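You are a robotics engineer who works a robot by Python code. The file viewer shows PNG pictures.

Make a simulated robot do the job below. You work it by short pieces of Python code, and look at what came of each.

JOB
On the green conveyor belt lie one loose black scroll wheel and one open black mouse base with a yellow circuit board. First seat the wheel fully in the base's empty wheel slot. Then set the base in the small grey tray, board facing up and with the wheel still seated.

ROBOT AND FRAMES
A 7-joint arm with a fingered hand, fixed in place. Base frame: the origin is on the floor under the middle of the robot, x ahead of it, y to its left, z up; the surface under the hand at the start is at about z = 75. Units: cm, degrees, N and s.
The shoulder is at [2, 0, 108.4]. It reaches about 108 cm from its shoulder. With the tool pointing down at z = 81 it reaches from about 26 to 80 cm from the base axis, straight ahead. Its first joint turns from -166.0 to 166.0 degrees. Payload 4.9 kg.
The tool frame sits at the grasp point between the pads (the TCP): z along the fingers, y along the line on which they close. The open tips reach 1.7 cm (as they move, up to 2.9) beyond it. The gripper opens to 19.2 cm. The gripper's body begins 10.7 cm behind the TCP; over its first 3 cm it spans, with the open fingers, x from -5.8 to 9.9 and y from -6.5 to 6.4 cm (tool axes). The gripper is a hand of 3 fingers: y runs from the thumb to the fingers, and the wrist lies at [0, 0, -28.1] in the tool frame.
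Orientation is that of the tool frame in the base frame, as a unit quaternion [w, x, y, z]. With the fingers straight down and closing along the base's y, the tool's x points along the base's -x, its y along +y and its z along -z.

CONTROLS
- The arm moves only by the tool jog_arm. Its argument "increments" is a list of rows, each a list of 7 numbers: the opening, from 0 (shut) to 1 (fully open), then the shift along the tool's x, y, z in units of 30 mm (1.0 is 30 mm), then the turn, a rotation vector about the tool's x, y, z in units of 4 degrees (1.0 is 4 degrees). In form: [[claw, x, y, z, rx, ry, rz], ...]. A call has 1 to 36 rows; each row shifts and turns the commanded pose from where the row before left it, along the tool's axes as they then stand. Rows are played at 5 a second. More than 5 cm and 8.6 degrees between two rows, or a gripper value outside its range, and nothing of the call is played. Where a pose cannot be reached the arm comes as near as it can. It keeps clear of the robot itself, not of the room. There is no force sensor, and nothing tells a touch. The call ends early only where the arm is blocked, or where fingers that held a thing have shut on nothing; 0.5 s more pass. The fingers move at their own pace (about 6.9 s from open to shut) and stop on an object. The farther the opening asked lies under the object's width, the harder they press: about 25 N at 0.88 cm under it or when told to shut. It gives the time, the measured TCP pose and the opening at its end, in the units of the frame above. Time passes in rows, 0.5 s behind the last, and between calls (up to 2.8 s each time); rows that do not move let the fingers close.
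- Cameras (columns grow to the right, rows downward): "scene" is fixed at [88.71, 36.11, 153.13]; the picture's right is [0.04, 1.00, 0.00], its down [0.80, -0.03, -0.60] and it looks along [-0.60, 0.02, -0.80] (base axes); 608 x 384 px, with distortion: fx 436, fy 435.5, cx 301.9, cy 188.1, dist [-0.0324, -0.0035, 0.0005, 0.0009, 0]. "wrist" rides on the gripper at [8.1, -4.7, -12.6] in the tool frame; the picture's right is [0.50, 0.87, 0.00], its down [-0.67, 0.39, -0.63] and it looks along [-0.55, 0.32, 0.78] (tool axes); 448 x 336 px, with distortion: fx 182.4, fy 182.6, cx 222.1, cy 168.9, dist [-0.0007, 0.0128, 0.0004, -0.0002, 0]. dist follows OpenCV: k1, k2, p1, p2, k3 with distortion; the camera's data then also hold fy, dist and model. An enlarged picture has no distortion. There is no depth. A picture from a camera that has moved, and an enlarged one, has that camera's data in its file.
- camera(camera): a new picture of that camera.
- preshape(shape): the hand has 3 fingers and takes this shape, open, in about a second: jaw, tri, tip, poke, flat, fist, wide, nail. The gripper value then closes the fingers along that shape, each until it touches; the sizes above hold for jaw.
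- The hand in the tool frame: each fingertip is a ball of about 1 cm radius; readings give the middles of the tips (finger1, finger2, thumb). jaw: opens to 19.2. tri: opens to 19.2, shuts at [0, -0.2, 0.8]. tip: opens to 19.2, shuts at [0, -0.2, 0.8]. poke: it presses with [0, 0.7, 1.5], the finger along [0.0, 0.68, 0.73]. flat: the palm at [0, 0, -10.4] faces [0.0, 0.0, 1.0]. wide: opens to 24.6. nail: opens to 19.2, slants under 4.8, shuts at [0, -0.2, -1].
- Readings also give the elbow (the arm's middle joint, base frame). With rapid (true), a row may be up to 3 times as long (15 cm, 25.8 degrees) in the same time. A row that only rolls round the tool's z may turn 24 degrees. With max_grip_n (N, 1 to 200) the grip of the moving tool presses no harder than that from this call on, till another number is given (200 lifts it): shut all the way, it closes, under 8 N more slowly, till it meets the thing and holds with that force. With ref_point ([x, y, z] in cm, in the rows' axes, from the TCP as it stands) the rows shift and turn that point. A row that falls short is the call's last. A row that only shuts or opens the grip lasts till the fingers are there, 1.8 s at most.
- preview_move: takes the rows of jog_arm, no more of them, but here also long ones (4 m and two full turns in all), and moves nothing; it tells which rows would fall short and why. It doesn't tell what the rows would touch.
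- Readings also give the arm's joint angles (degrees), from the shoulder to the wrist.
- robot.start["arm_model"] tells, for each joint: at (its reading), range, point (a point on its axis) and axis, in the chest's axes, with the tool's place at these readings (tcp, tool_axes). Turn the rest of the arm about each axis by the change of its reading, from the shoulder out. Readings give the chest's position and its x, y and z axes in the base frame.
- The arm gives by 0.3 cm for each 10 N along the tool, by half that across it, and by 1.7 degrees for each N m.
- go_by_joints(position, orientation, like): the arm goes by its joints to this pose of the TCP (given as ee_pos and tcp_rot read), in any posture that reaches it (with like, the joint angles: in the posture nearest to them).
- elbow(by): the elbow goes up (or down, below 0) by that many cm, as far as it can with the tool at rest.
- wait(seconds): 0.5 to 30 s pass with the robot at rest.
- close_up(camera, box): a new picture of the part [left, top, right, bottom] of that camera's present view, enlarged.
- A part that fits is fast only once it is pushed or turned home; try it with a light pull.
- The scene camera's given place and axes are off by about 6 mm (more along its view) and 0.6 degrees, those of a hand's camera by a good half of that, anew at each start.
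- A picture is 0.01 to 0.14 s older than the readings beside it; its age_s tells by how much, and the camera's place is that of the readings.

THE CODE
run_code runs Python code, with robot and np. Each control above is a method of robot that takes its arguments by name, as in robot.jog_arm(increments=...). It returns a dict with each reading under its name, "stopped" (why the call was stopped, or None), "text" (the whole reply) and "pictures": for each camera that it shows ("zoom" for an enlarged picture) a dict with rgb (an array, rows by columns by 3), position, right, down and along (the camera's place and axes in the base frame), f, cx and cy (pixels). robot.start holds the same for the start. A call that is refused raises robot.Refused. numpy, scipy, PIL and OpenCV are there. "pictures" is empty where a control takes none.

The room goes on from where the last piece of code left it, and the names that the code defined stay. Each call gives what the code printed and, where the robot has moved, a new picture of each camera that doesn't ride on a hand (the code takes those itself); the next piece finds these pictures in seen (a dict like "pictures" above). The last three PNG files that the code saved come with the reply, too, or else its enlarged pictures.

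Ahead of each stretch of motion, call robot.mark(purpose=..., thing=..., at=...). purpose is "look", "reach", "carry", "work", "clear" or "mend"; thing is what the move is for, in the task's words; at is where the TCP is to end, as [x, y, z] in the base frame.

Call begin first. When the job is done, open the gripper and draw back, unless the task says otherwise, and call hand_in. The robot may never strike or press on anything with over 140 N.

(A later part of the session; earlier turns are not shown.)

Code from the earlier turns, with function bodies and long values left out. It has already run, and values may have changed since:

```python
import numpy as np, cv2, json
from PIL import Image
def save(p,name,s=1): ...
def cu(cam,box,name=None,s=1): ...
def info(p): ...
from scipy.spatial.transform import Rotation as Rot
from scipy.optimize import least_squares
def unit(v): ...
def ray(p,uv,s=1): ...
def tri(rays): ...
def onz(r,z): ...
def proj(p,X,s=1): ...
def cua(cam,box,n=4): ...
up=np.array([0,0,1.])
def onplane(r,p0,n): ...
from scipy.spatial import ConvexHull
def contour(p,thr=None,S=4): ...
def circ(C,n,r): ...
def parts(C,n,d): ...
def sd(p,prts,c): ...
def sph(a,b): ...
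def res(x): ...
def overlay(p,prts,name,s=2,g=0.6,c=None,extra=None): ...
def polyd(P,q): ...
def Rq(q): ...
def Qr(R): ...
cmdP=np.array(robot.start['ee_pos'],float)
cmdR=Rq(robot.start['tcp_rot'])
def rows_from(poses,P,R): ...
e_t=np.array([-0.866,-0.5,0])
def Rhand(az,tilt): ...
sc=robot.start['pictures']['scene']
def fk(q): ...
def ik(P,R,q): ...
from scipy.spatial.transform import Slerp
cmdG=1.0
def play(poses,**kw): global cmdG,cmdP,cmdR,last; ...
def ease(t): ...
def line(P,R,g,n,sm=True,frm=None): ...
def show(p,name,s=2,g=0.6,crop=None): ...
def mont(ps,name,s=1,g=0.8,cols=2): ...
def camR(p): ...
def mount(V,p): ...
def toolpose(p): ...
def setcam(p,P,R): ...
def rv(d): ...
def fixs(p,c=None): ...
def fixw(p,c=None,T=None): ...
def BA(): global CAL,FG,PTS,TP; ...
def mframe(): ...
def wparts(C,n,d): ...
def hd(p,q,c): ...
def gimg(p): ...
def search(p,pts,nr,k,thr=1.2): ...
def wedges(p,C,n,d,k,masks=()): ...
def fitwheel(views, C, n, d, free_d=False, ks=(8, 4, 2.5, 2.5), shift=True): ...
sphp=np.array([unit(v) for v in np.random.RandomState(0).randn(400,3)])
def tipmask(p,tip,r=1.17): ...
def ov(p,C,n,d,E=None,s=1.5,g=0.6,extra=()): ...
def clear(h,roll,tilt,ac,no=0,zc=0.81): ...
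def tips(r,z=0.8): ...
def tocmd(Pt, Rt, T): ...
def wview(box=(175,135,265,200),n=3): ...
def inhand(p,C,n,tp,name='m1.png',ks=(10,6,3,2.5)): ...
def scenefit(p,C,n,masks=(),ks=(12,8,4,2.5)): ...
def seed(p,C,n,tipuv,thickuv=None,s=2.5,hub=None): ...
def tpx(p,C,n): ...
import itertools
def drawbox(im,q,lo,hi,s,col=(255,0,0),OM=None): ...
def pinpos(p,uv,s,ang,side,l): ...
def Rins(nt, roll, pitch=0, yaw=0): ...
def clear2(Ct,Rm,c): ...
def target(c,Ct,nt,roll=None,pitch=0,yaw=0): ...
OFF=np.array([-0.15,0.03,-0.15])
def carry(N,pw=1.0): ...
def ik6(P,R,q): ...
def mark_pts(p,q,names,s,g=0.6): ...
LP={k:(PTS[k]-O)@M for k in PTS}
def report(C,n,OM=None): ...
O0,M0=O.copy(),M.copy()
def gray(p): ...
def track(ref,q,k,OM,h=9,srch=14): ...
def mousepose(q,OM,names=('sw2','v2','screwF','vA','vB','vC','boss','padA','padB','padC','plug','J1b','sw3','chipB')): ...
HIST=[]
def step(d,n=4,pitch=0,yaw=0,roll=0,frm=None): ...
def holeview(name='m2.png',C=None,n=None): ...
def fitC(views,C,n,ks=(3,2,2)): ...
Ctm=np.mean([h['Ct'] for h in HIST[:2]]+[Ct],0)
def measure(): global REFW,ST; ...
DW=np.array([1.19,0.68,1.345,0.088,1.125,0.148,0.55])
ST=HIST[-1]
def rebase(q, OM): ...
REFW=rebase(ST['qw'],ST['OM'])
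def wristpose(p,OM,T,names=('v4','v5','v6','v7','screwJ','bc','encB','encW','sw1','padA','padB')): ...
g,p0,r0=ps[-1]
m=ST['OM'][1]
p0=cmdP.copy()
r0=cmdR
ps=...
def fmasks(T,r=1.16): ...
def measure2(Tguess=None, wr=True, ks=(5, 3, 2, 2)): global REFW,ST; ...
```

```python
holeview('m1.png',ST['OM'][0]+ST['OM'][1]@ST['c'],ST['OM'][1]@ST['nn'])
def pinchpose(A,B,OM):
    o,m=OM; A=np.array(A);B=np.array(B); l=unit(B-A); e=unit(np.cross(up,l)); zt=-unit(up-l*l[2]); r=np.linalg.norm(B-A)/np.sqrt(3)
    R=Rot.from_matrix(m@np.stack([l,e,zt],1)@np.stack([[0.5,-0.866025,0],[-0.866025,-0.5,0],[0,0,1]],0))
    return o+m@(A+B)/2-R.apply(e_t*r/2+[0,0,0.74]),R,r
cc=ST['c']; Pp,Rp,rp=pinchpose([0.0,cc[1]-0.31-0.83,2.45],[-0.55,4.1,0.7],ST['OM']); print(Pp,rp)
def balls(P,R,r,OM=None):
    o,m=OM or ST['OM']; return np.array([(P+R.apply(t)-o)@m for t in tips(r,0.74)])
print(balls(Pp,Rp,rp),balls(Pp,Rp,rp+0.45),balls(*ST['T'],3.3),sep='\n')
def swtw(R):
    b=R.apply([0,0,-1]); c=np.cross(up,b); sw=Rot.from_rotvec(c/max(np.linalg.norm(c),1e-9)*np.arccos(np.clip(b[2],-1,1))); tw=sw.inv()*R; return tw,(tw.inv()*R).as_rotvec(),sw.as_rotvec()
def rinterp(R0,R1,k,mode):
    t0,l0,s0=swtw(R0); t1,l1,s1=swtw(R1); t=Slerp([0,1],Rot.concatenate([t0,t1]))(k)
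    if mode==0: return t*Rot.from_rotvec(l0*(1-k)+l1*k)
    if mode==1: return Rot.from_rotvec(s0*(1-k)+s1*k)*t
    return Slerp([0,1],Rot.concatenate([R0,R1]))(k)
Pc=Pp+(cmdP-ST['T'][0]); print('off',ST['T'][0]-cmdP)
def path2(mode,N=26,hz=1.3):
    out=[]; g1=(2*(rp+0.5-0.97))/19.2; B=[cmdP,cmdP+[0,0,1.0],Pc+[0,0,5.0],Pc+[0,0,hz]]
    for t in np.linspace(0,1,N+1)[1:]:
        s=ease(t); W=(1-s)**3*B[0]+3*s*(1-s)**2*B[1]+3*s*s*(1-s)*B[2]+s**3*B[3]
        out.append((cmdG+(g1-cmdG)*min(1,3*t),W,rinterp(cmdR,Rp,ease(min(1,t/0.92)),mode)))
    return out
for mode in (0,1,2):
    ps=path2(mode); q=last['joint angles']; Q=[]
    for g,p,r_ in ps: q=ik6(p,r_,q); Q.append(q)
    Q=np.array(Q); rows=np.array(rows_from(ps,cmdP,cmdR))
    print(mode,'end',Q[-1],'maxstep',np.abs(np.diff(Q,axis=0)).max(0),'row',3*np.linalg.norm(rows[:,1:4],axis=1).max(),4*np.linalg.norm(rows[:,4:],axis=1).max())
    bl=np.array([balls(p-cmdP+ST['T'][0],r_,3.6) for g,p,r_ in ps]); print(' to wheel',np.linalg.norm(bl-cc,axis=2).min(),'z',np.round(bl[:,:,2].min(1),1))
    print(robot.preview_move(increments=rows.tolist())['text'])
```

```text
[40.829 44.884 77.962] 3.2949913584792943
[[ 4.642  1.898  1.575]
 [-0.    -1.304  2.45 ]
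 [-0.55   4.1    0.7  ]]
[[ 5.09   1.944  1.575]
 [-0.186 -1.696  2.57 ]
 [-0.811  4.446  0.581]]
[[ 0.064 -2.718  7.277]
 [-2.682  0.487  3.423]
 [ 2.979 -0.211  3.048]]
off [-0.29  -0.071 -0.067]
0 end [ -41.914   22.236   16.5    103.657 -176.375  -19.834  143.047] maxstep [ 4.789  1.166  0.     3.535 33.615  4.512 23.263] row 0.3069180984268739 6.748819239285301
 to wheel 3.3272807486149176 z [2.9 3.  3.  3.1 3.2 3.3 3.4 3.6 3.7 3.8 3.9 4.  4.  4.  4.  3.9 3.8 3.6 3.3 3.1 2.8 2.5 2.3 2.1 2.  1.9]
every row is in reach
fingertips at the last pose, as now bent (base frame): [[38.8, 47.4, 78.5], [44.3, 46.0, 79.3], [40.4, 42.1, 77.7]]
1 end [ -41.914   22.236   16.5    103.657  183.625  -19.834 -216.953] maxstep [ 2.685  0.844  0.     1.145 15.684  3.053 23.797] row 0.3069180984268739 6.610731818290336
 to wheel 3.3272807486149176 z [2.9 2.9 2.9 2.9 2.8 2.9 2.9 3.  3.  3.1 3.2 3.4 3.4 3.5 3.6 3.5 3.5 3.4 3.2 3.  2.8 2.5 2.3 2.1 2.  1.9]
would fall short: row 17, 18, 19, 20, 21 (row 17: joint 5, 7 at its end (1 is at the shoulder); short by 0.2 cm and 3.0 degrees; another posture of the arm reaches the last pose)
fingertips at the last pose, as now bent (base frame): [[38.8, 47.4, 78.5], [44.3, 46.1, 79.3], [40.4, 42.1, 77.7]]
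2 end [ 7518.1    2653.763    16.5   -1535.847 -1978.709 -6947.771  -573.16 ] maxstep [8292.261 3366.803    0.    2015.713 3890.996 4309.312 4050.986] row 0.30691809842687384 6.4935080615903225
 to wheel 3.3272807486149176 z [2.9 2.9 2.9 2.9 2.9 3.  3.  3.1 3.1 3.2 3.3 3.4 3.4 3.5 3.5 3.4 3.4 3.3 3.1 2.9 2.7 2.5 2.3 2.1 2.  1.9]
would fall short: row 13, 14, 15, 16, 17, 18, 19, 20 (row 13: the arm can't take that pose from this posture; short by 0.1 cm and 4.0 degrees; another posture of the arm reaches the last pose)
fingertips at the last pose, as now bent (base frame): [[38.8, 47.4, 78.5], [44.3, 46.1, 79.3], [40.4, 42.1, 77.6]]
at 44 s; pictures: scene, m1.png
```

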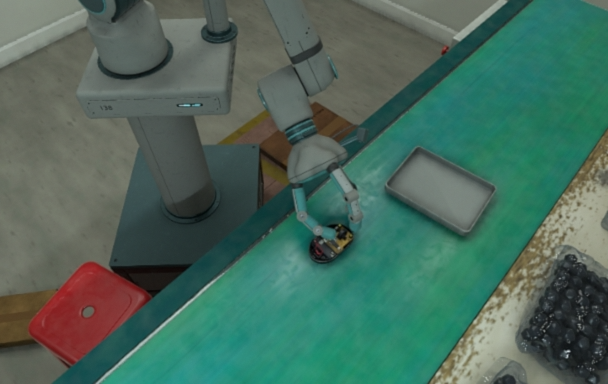

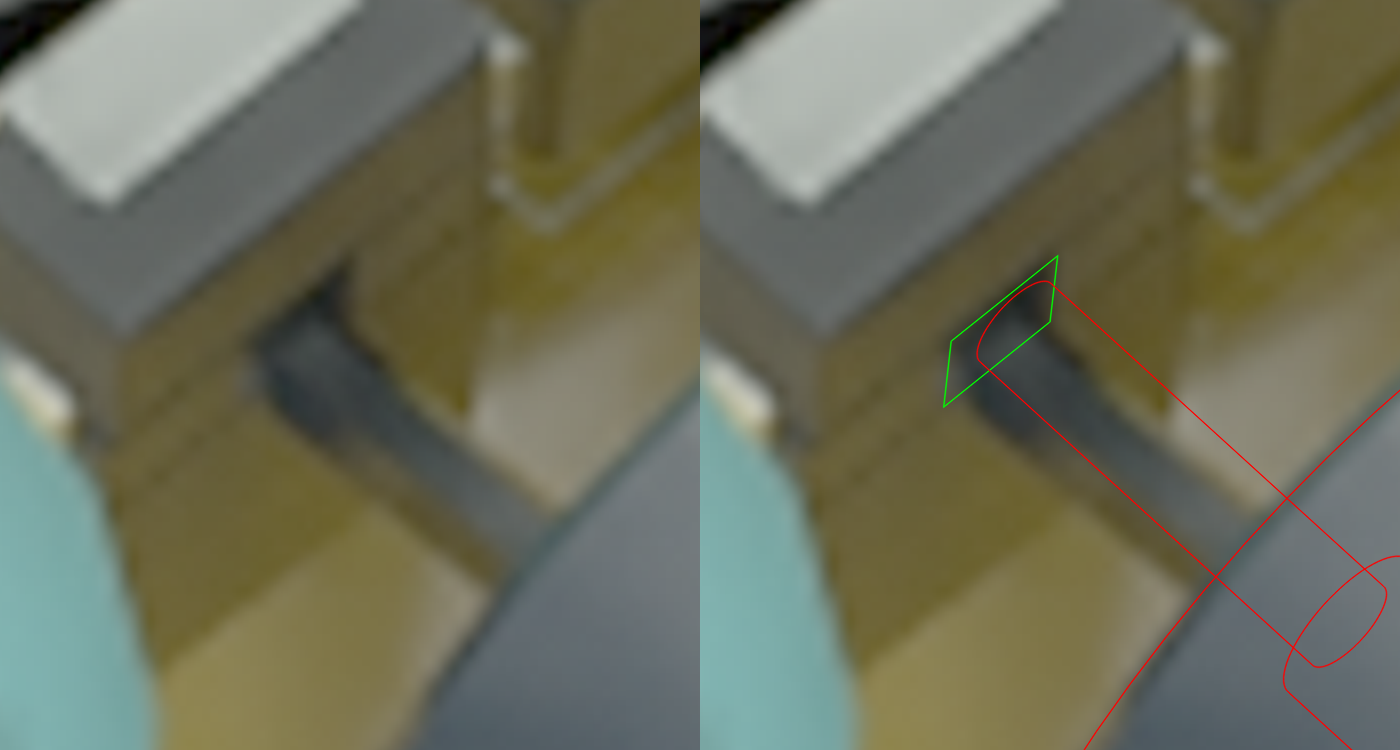

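```python
def jac(q):
    p,r=fk(q); J=np.zeros((6,7))
    for i in range(7):
        d=np.array(q,float);d[i]+=0.01;p2,r2=fk(d);J[:,i]=np.r_[p2-p,30*(r2*r.inv()).as_rotvec()]/0.01
    return J
def sv(q): return round(float(np.linalg.svd(jac(q))[1][-1]),3)
q0=np.array(last['joint angles']); print('now',sv(q0),'start',sv(robot.start['joint angles']))
def pinchpose(A,B,OM,dip=0):
    o,m=OM; A=np.array(A);B=np.array(B); l=unit(B-A); e=unit(np.cross(up,l)); zt=-unit(up-l*l[2]); r=np.linalg.norm(B-A)/np.sqrt(3)
    R=Rot.from_rotvec(m@l*np.radians(dip))*Rot.from_matrix(m@np.stack([l,e,zt],1)@np.stack([[0.5,-0.866025,0],[-0.866025,-0.5,0],[0,0,1]],0))
    return o+m@(A+B)/2-R.apply(e_t*r/2+[0,0,0.74]),R,r
for dip in (0,6):
    Pp,Rp,rp=pinchpose([0.0,cc[1]-0.31-0.83,2.45],[-0.55,4.1,0.7],ST['OM'],dip)
    q1=ik6(Pp,Rp,[-55,22,16.5,100,20,25,-50]); print(dip,q1,sv(q1),balls(Pp,Rp,rp+0.45)[0]); print([sv(q0+(q1-q0)*t) for t in np.linspace(0,1,11)])
    for bump in (20,35): print(bump,[sv(q0+(q1-q0)*t+np.array([0,0,0,0,1,0,-1])*bump*4*t*(1-t)) for t in np.linspace(0,1,11)])
```

```text
now 0.129 start 0.239
0 [-57.388  23.456  16.5   105.343 -11.695  17.533  -7.633] 0.08 [5.09  1.944 1.575]
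[0.129, 0.112, 0.094, 0.076, 0.057, 0.037, 0.015, 0.011, 0.033, 0.057, 0.08]
20 [0.129, 0.11, 0.092, 0.073, 0.054, 0.035, 0.019, 0.02, 0.038, 0.06, 0.08]
35 [0.129, 0.11, 0.091, 0.073, 0.054, 0.036, 0.023, 0.024, 0.041, 0.062, 0.08]
6 [-59.614  23.83   16.5   107.862 -32.876  18.667  14.983] 0.075 [5.078 1.769 1.038]
[0.129, 0.112, 0.095, 0.077, 0.058, 0.037, 0.015, 0.009, 0.032, 0.054, 0.075]
20 [0.129, 0.11, 0.091, 0.072, 0.053, 0.033, 0.014, 0.015, 0.037, 0.057, 0.075]
35 [0.129, 0.11, 0.09, 0.071, 0.052, 0.033, 0.018, 0.022, 0.041, 0.06, 0.075]
at 44 s; pictures: none, as the robot has not moved
```

```python
print('     ',' '.join('%6d'%j for j in range(-40,50,10)))
for j5 in range(-60,121,15):
    print('%5d'%j5,' '.join('%6.3f'%(sv([-60,24,16.5,107,j5,j6,0])*np.sign(np.linalg.det(jac([-60,24,16.5,107,j5,j6,0])[:,[0,1,3,4,5,6]]))) for j6 in range(-40,50,10)))
```

```text
-40    -30    -20    -10      0     10     20     30     40
  -60 -0.146 -0.114 -0.081 -0.049 -0.024  0.039  0.073  0.109  0.146
  -45 -0.151 -0.119 -0.085 -0.050 -0.022  0.038  0.076  0.116  0.155
  -30 -0.156 -0.123 -0.088 -0.051 -0.017  0.039  0.082  0.127  0.169
  -15 -0.159 -0.126 -0.089 -0.049 -0.010  0.043  0.091  0.140  0.186
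    0 -0.158 -0.124 -0.087 -0.045 -0.000  0.049  0.100  0.153  0.204
   15 -0.154 -0.120 -0.082 -0.041  0.010  0.054  0.105  0.159  0.212
   30 -0.149 -0.114 -0.077 -0.038  0.018  0.057  0.105  0.154  0.205
   45 -0.145 -0.110 -0.074 -0.038  0.023  0.057  0.099  0.144  0.190
   60 -0.143 -0.108 -0.073 -0.040  0.025  0.054  0.092  0.133  0.175
   75 -0.146 -0.110 -0.075 -0.042  0.026  0.050  0.085  0.123  0.162
   90 -0.152 -0.115 -0.080 -0.046 -0.027  0.046  0.079  0.115  0.152
  105 -0.162 -0.123 -0.086 -0.050 -0.026  0.042  0.075  0.110  0.145
  120 -0.175 -0.133 -0.093 -0.054 -0.025  0.039  0.073  0.108  0.143
at 44 s; pictures: none, as the robot has not moved
```

```python
Pp,Rp,rp=pinchpose([0.0,cc[1]-0.31-0.83,2.45],[-0.55,4.1,0.7],ST['OM'],-3); Pc=Pp+(cmdP-ST['T'][0])
def jpath(N=30,hz=1.3):
    g1=(2*(rp+0.5-0.97))/19.2; B=[cmdP,cmdP+[0,0,2.0],Pc+[0,0,5.5],Pc+[0,0,hz]]
    qa=ik6(cmdP,cmdR,q0); qb=ik6(B[3],Rp,[-55,22,16.5,100,0,25,-20]); out=[]; Q=[]; q=qa.copy()
    bez=lambda B,s:(1-s)**3*np.array(B[0])+3*s*(1-s)**2*np.array(B[1])+3*s*s*(1-s)*np.array(B[2])+s**3*np.array(B[3])
    for t in np.linspace(0,1,N+1)[1:]:
        s=ease(t); W=bez(B,s); k=ease(min(1,t/0.95)); j5,j6=bez([qa[4:6],[68,0],[60,25],qb[4:6]],k)
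        q[4]=j5;q[5]=j6;q[6]=(qa[4]+qa[6])*(1-k)+(qb[4]+qb[6])*k-j5
        def f(x): d=q.copy(); d[[0,1,3]]=x; return fk(d)[0]-W
        q[[0,1,3]]=least_squares(f,q[[0,1,3]]).x; Q.append(q.copy()); out.append((cmdG+(g1-cmdG)*min(1,3*t),W,fk(q)[1]))
    out[-1]=(g1,B[3],Rp); return out,np.array(Q)
ps,Q=jpath(); rows=np.array(rows_from(ps,cmdP,cmdR))
print('end',Q[-1],'maxstep',np.abs(np.diff(Q,axis=0)).max(0),'row',3*np.linalg.norm(rows[:,1:4],axis=1).max(),4*np.linalg.norm(rows[:,4:],axis=1).max())
bl=np.array([balls(p-cmdP+ST['T'][0],r_,3.7) for g,p,r_ in ps]); print(' to wheel',np.linalg.norm(bl-cc,axis=2).min()); print(np.round(bl[::3].reshape(-1,9),1))
print(robot.preview_move(increments=rows.tolist())['text'])
```

```text
end [-55.625  22.149  16.5   103.187  -0.028  20.063 -20.469] maxstep [1.516 1.009 0.    0.795 5.247 4.021 5.161] row 0.3128562873122129 5.575592150282237
 to wheel 3.3833241220649937
[[ 0.1 -3.   7.6 -3.   0.7  3.3  3.3 -0.1  2.9]
 [ 0.3 -3.1  7.7 -3.1  0.6  3.7  3.2  0.2  3.1]
 [ 0.8 -3.2  7.9 -3.2  0.4  4.4  3.1  0.8  3.5]
 [ 1.6 -3.   8.  -3.2  0.1  5.1  2.9  1.8  4. ]
 [ 2.6 -2.3  8.1 -2.9 -0.3  5.6  2.5  2.8  4.3]
 [ 3.6 -1.3  7.9 -2.4 -0.8  5.8  1.8  3.8  4.3]
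 [ 4.5 -0.1  7.  -1.7 -1.1  5.7  1.   4.4  3.9]
 [ 4.9  1.   5.7 -1.  -1.4  5.3  0.2  4.6  3.3]
 [ 5.   1.7  4.2 -0.4 -1.6  4.6 -0.5  4.5  2.6]
 [ 5.   2.   3.3 -0.2 -1.7  4.  -0.8  4.4  2. ]]
every row is in reach
fingertips at the last pose, as now bent (base frame): [[38.7, 47.4, 78.8], [44.3, 46.0, 79.3], [40.4, 42.1, 77.7]]
at 44 s; pictures: scene
```

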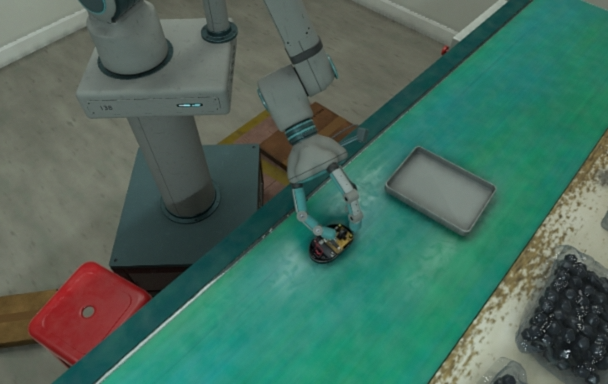

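```python
robot.mark(purpose='reach',thing='black scroll wheel',at=np.round(Pp,2).tolist())
r=play(ps)
w=robot.camera(camera='wrist')['pictures']['wrist']; Tg=toolpose(w); print(Tg[0],Pp+[0,0,1.3])
measure2(Tguess=Tg,wr=False)
```

```text
clock: 50.0
ee_pos: [40.8, 45.05, 79.28]
tcp_rot: [0.074, 0.118, 0.981, 0.138]
finger_gap: 5.67
shape: jaw
fingertips: [[3.33, 1.96, 0.81], [-3.32, 1.91, 0.71], [0.02, -3.8, 0.84]]
joint angles: [-56.0, 11.1, 38.1, 90.1, -0.9, 22.8, -19.5]
elbow: [12.83, 16.26, 135.04]
joints allow a turn about the tool's z of: [190.0, -150.0]
chest position: [0.12, -0.12, 108.63]
chest axes: [[1.0, 0.0004, -0.001], [-0.0004, 1.0, 0.001], [0.001, -0.001, 1.0]]
stopped None | meas-cmd [-0.33   0.142 -0.13 ] [-0.173 -0.095  0.12 ]
[40.888 44.878 79.264] [40.84  44.837 79.343]
base shift f,a [-0.095  0.873] yaw 7.1 n 13 res 0.08
free 0.54 centre [-0.018 -0.128  0.765] pitch -1.3 yaw -0.82 tip [0.001 1.217 0.734] thick [-0.034 -1.252  0.79 ]
at 50 s; pictures: scene, m1.png, m2.png, m3.png
```

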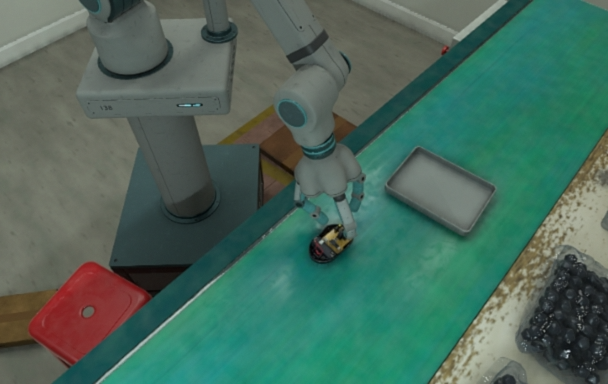

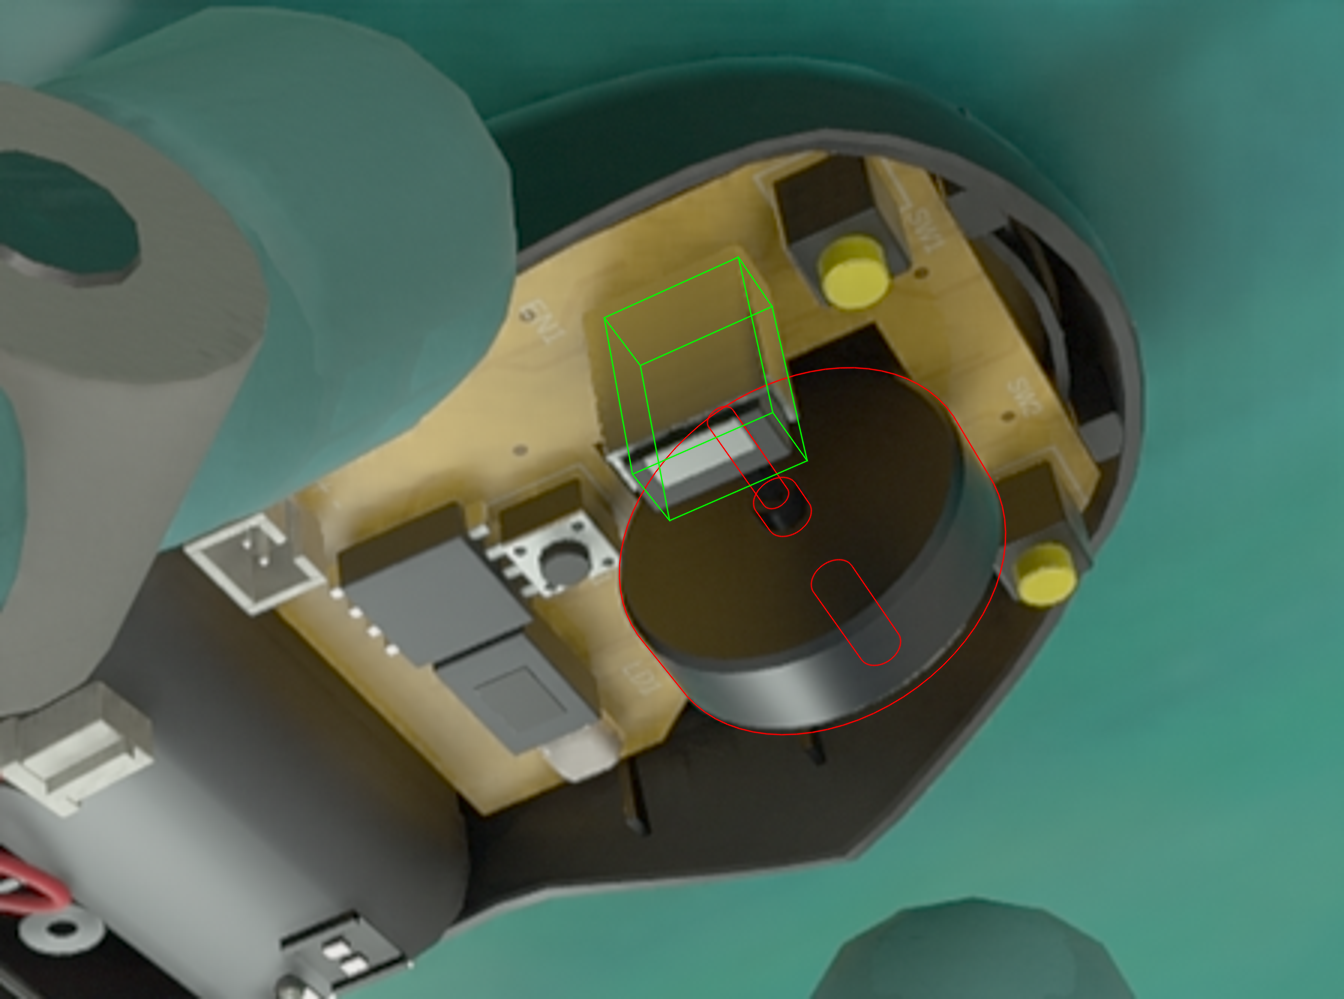

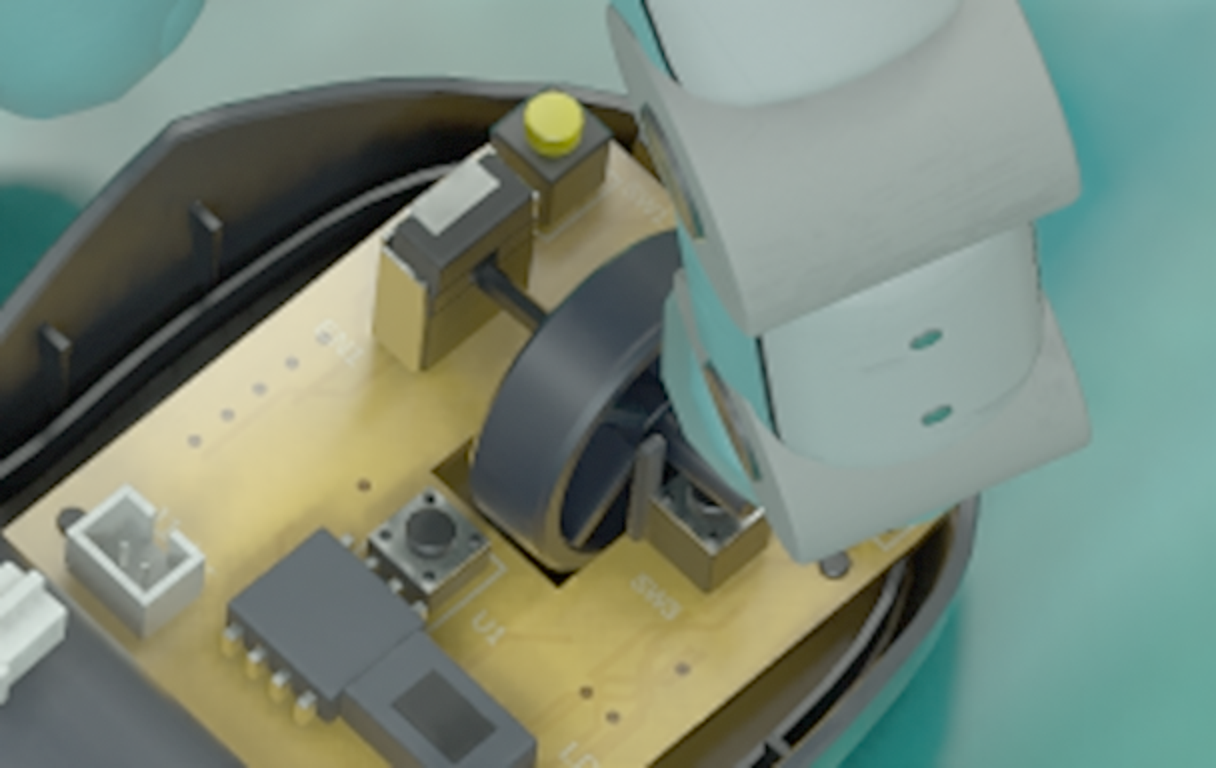

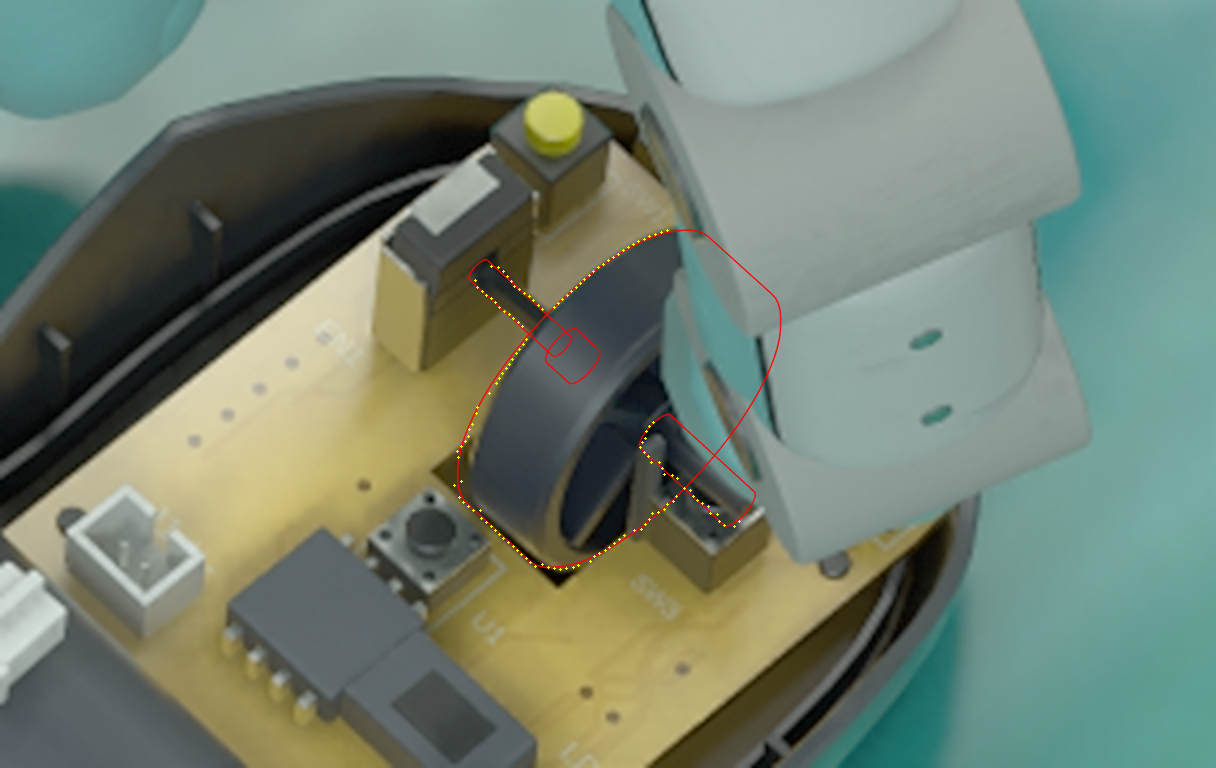

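```python
def pnp(p,clicks,s,OM,T):
    P,R=T
    def f(x):
        qq=fixw(p,T=(P+x[:3],rv(x[3:])*R)); return np.concatenate([(proj(qq,OM[0]+OM[1]@LP[k],s)[0]-u)/s for k,u in clicks.items()]+[x[:3]*2,x[3:]*2])
    so=least_squares(f,np.zeros(6),loss='soft_l1',f_scale=0.4); print('pnp',so.x,np.median(np.abs(so.fun))); return P+so.x[:3],rv(so.x[3:])*R
T=pnp(ST['pw'],dict(v1=(921,272),v2=(1008,416),v3=(520,450),c1=(875,322),sw1=(856,283),sw2=(1047,585),mid=(565,573),encW=(703,451),J1a=(262,513),J1b=(186,550),chipB=(342,586),boss=(63,929),padA=(338,949),padB=(354,966),encB=(659,507)),3,ST['OM'],Tg)
ST.update(T=T,qw=fixw(ST['pw'],T=T),c=HIST[-2]['c'],nn=HIST[-2]['nn']); REFW=rebase(ST['qw'],ST['OM'])
wristpose.__defaults__=(('v1','v2','v3','c1','sw1','sw2','mid','encW','J1a','J1b','chipB','padA','padB','boss'),)
print(balls(*T,3.83)); Pc,Rc=tocmd(Pp,Rp,T); print((Pc-cmdP)@ST['OM'][1],np.degrees((Rc*cmdR.inv()).as_rotvec()))
robot.mark(purpose='reach',thing='black scroll wheel',at=np.round(Pp,2).tolist())
ps=line(Pc,cmdR,0.27,5); ps+=[ps[-1]]
r=play(ps,max_grip_n=2)
measure2(ks=(2,2)); print(balls(*ST['T'],3.56)); print(balls(*ST['T'],3.3))
```

```text
pnp [-0.05   0.035  0.141  0.065  0.199  0.086] 0.34024396513702493
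[[ 5.223  2.003  3.214]
 [-0.147 -1.825  3.934]
 [-0.801  4.459  1.91 ]]
[-0.06   0.047 -1.363] [ 0.026 -0.101 -0.189]
clock: 51.7
ee_pos: [40.83, 44.83, 77.93]
tcp_rot: [0.074, 0.118, 0.981, 0.138]
finger_gap: 5.27
shape: jaw
fingertips: [[3.05, 1.85, 0.69], [-2.92, 1.7, 0.67], [0.03, -3.46, 0.62]]
joint angles: [-55.9, 12.4, 38.6, 89.5, -0.8, 21.5, -19.7]
elbow: [13.42, 16.81, 134.36]
joints allow a turn about the tool's z of: [190.0, -150.0]
chest position: [0.12, -0.12, 108.63]
chest axes: [[1.0, 0.0004, -0.001], [-0.0004, 1.0, 0.001], [0.001, -0.001, 1.0]]
stopped None | meas-cmd [-0.303 -0.002 -0.117] [-0.173 -0.095  0.12 ]
base shift f,a [-0.11   0.883] yaw 7.32 n 10 res 0.34
wrist reg ['v1', 'v3', 'c1', 'sw1', 'sw2', 'mid', 'encW', 'chipB', 'padA', 'boss'] res 0.11 moved [-0.086 -0.067 -0.016]
free 0.26 centre [ 0.023 -0.18   0.796] pitch -3.16 yaw 0.28 tip [0.016 1.162 0.722] thick [ 0.028 -1.304  0.858]
[[ 4.821  1.94   1.811]
 [-0.173 -1.612  2.494]
 [-0.778  4.23   0.615]]
[[ 4.563  1.91   1.799]
 [-0.066 -1.383  2.432]
 [-0.627  4.032  0.69 ]]
at 52 s; pictures: scene, m1.png, m2.png, m3.png
```

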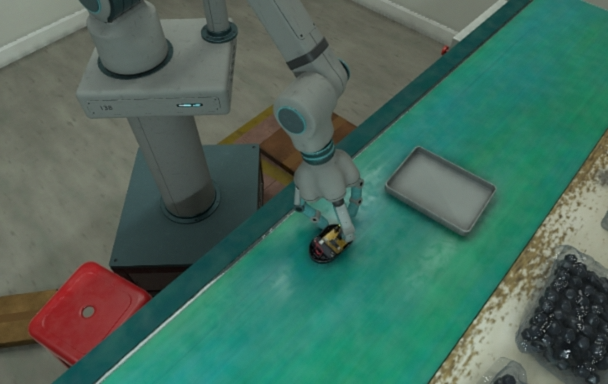

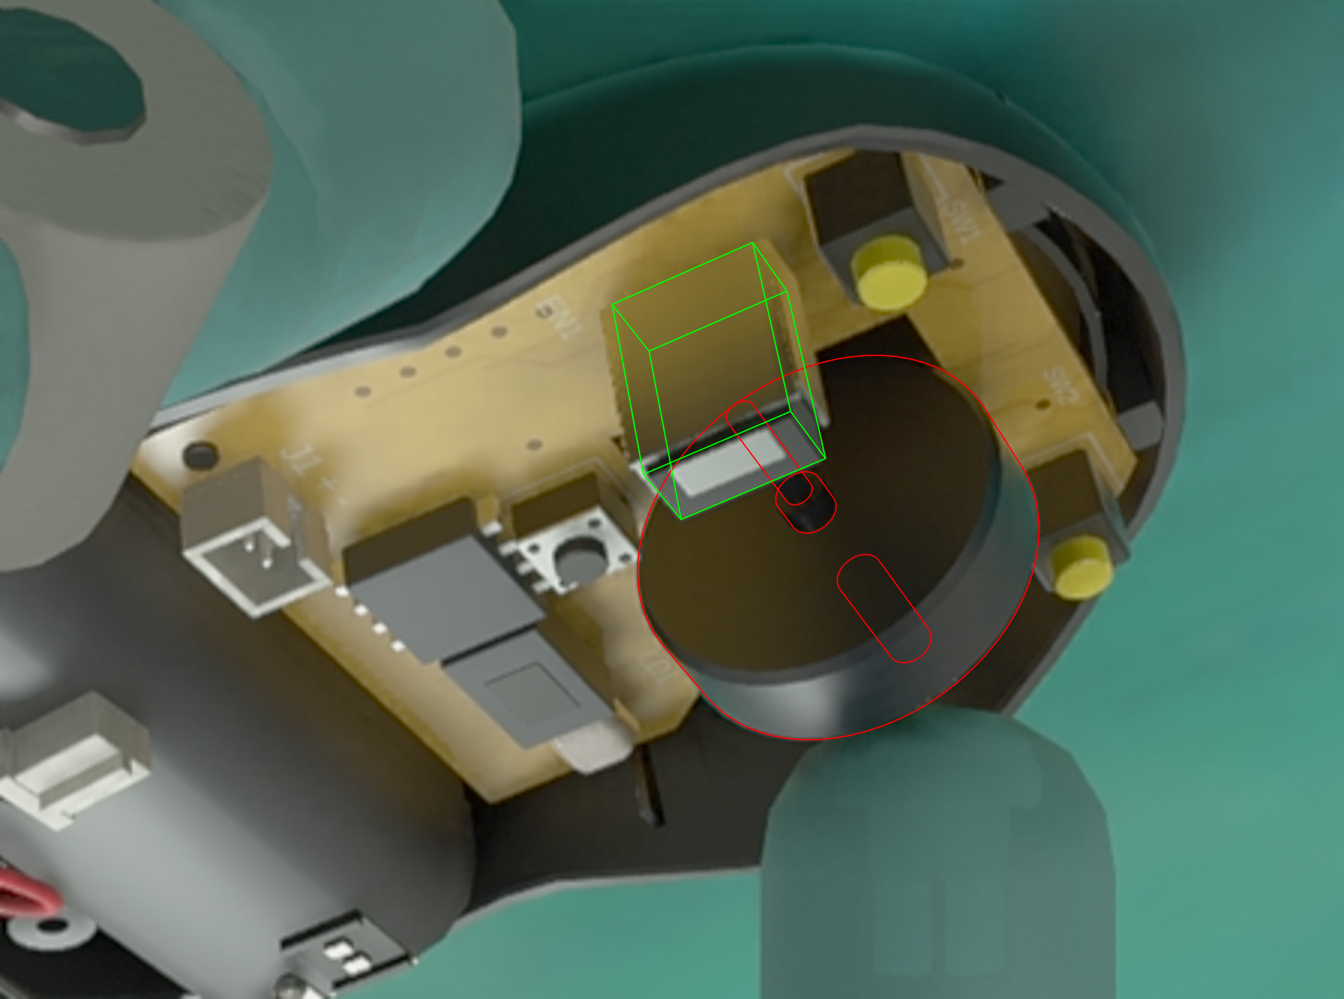

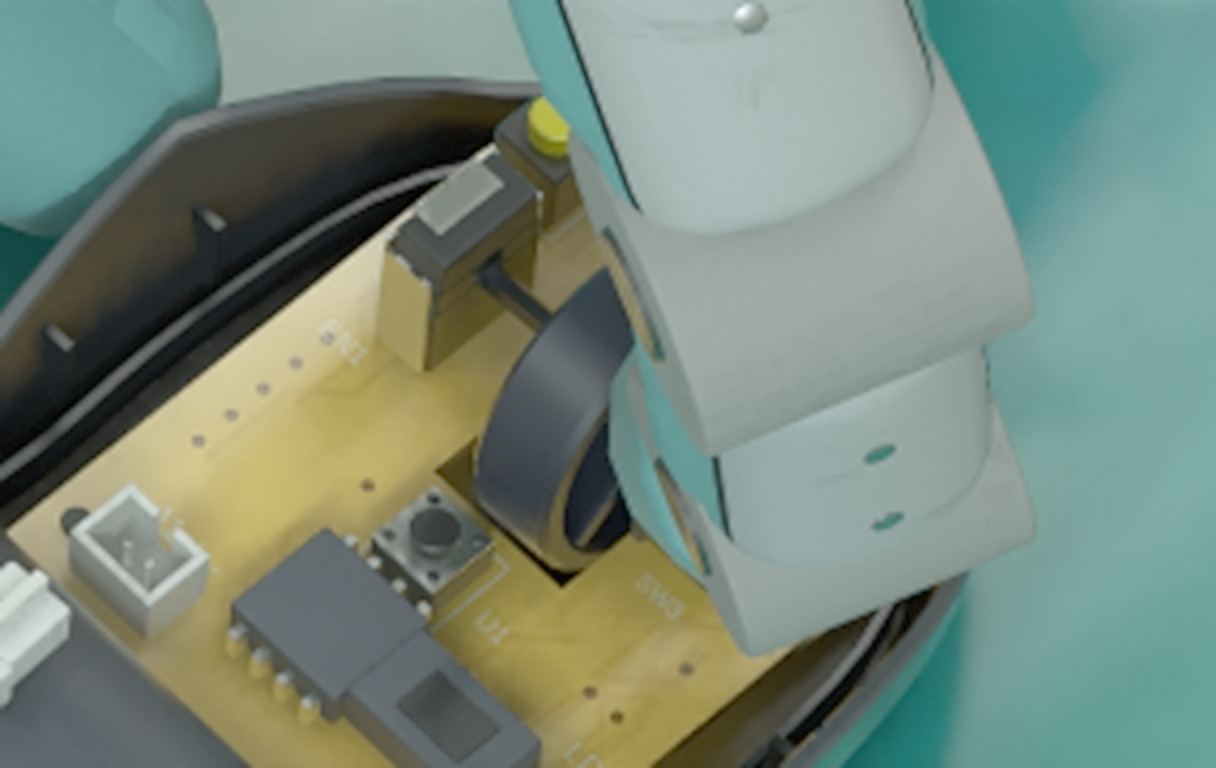

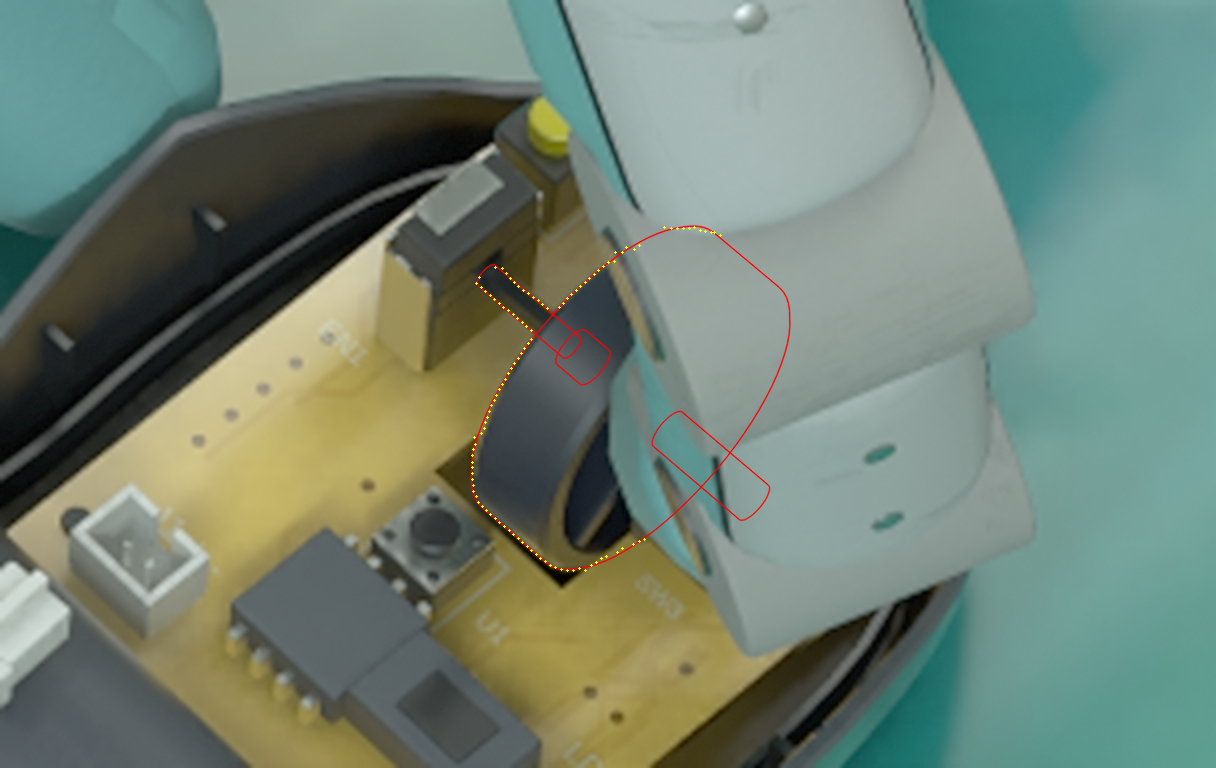

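```python
hA,hB,hC=HIST[-3],HIST[-2],HIST[-1]
def crop_at(q,OM,Lp,s=8,g=0.45,hw=(330,330,330,330),model=None):
    im=np.array(show(q,None,s,g)).copy(); o,m=OM
    if model is not None:
        for pr in wparts(o+m@model[0],m@model[1],DW):
            uv=proj(q,pr,s); cv2.polylines(im,[np.round(uv[ConvexHull(uv).vertices]*16).astype(np.int32)],True,(255,0,0),1,cv2.LINE_AA,4)
    u=np.round(proj(q,o+m@Lp,s)[0]).astype(int); return Image.fromarray(im).crop((u[0]-hw[0],u[1]-hw[1],u[0]+hw[2],u[1]+hw[3]))
Lp=np.array([0,0.9,0.8])
mont([crop_at(h['qs'],h['OM'],Lp,6,0.4,(220,)*4) for h in (HIST[4],HIST[5],HIST[9],hA,hB,hC)],'m1.png',cols=3)
mont([crop_at(h['qw'],h['OM'],Lp,8,0.4,(220,)*4) for h in (HIST[4],HIST[5],HIST[9],hA,hB,hC)],'m2.png',cols=3)
def reb(h,X): Rr=M0@h['OM'][1].T; return O0+(X-h['OM'][0])@Rr.T
bx=lambda z:O0+np.array(list(itertools.product([-.5,.5],[1.17,1.72],[z,1.32])))@M0.T
vs=[(rebase(hA['qw'],hA['OM']),[reb(hA,x) for x in fmasks(hA['T'])]+[bx(0.6)]),(rebase(hA['qs'],hA['OM']),[bx(0.8)]),(rebase(hB['qw'],hB['OM']),[bx(0.0)])]
C,n,d_,sh_,Es,e=fitwheel(vs,O0+M0@hA['c'],M0@hA['nn'],DW,ks=(3,2,2,2),shift=True); report(C,n,(O0,M0)); print(e,sh_)
mont([crop_at(q,(O0+s[0]*q['right']+s[1]*q['down'],M0),np.array([0,0,0.8]),3.5,0.45,(330,)*4,((C-O0)@M0,n@M0)) for (q,_),s in zip(vs,sh_)],'m3.png',cols=3)
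```

```text
centre [ 0.012 -0.174  0.792] pitch -3.97 yaw 0.14 tip [0.009 1.168 0.699] thick [ 0.015 -1.296  0.87 ]
0.26408358522092357 [[0.    0.   ]
 [0.01  0.   ]
 [0.012 0.014]]
at 52 s; pictures: m1.png, m2.png, m3.png
```

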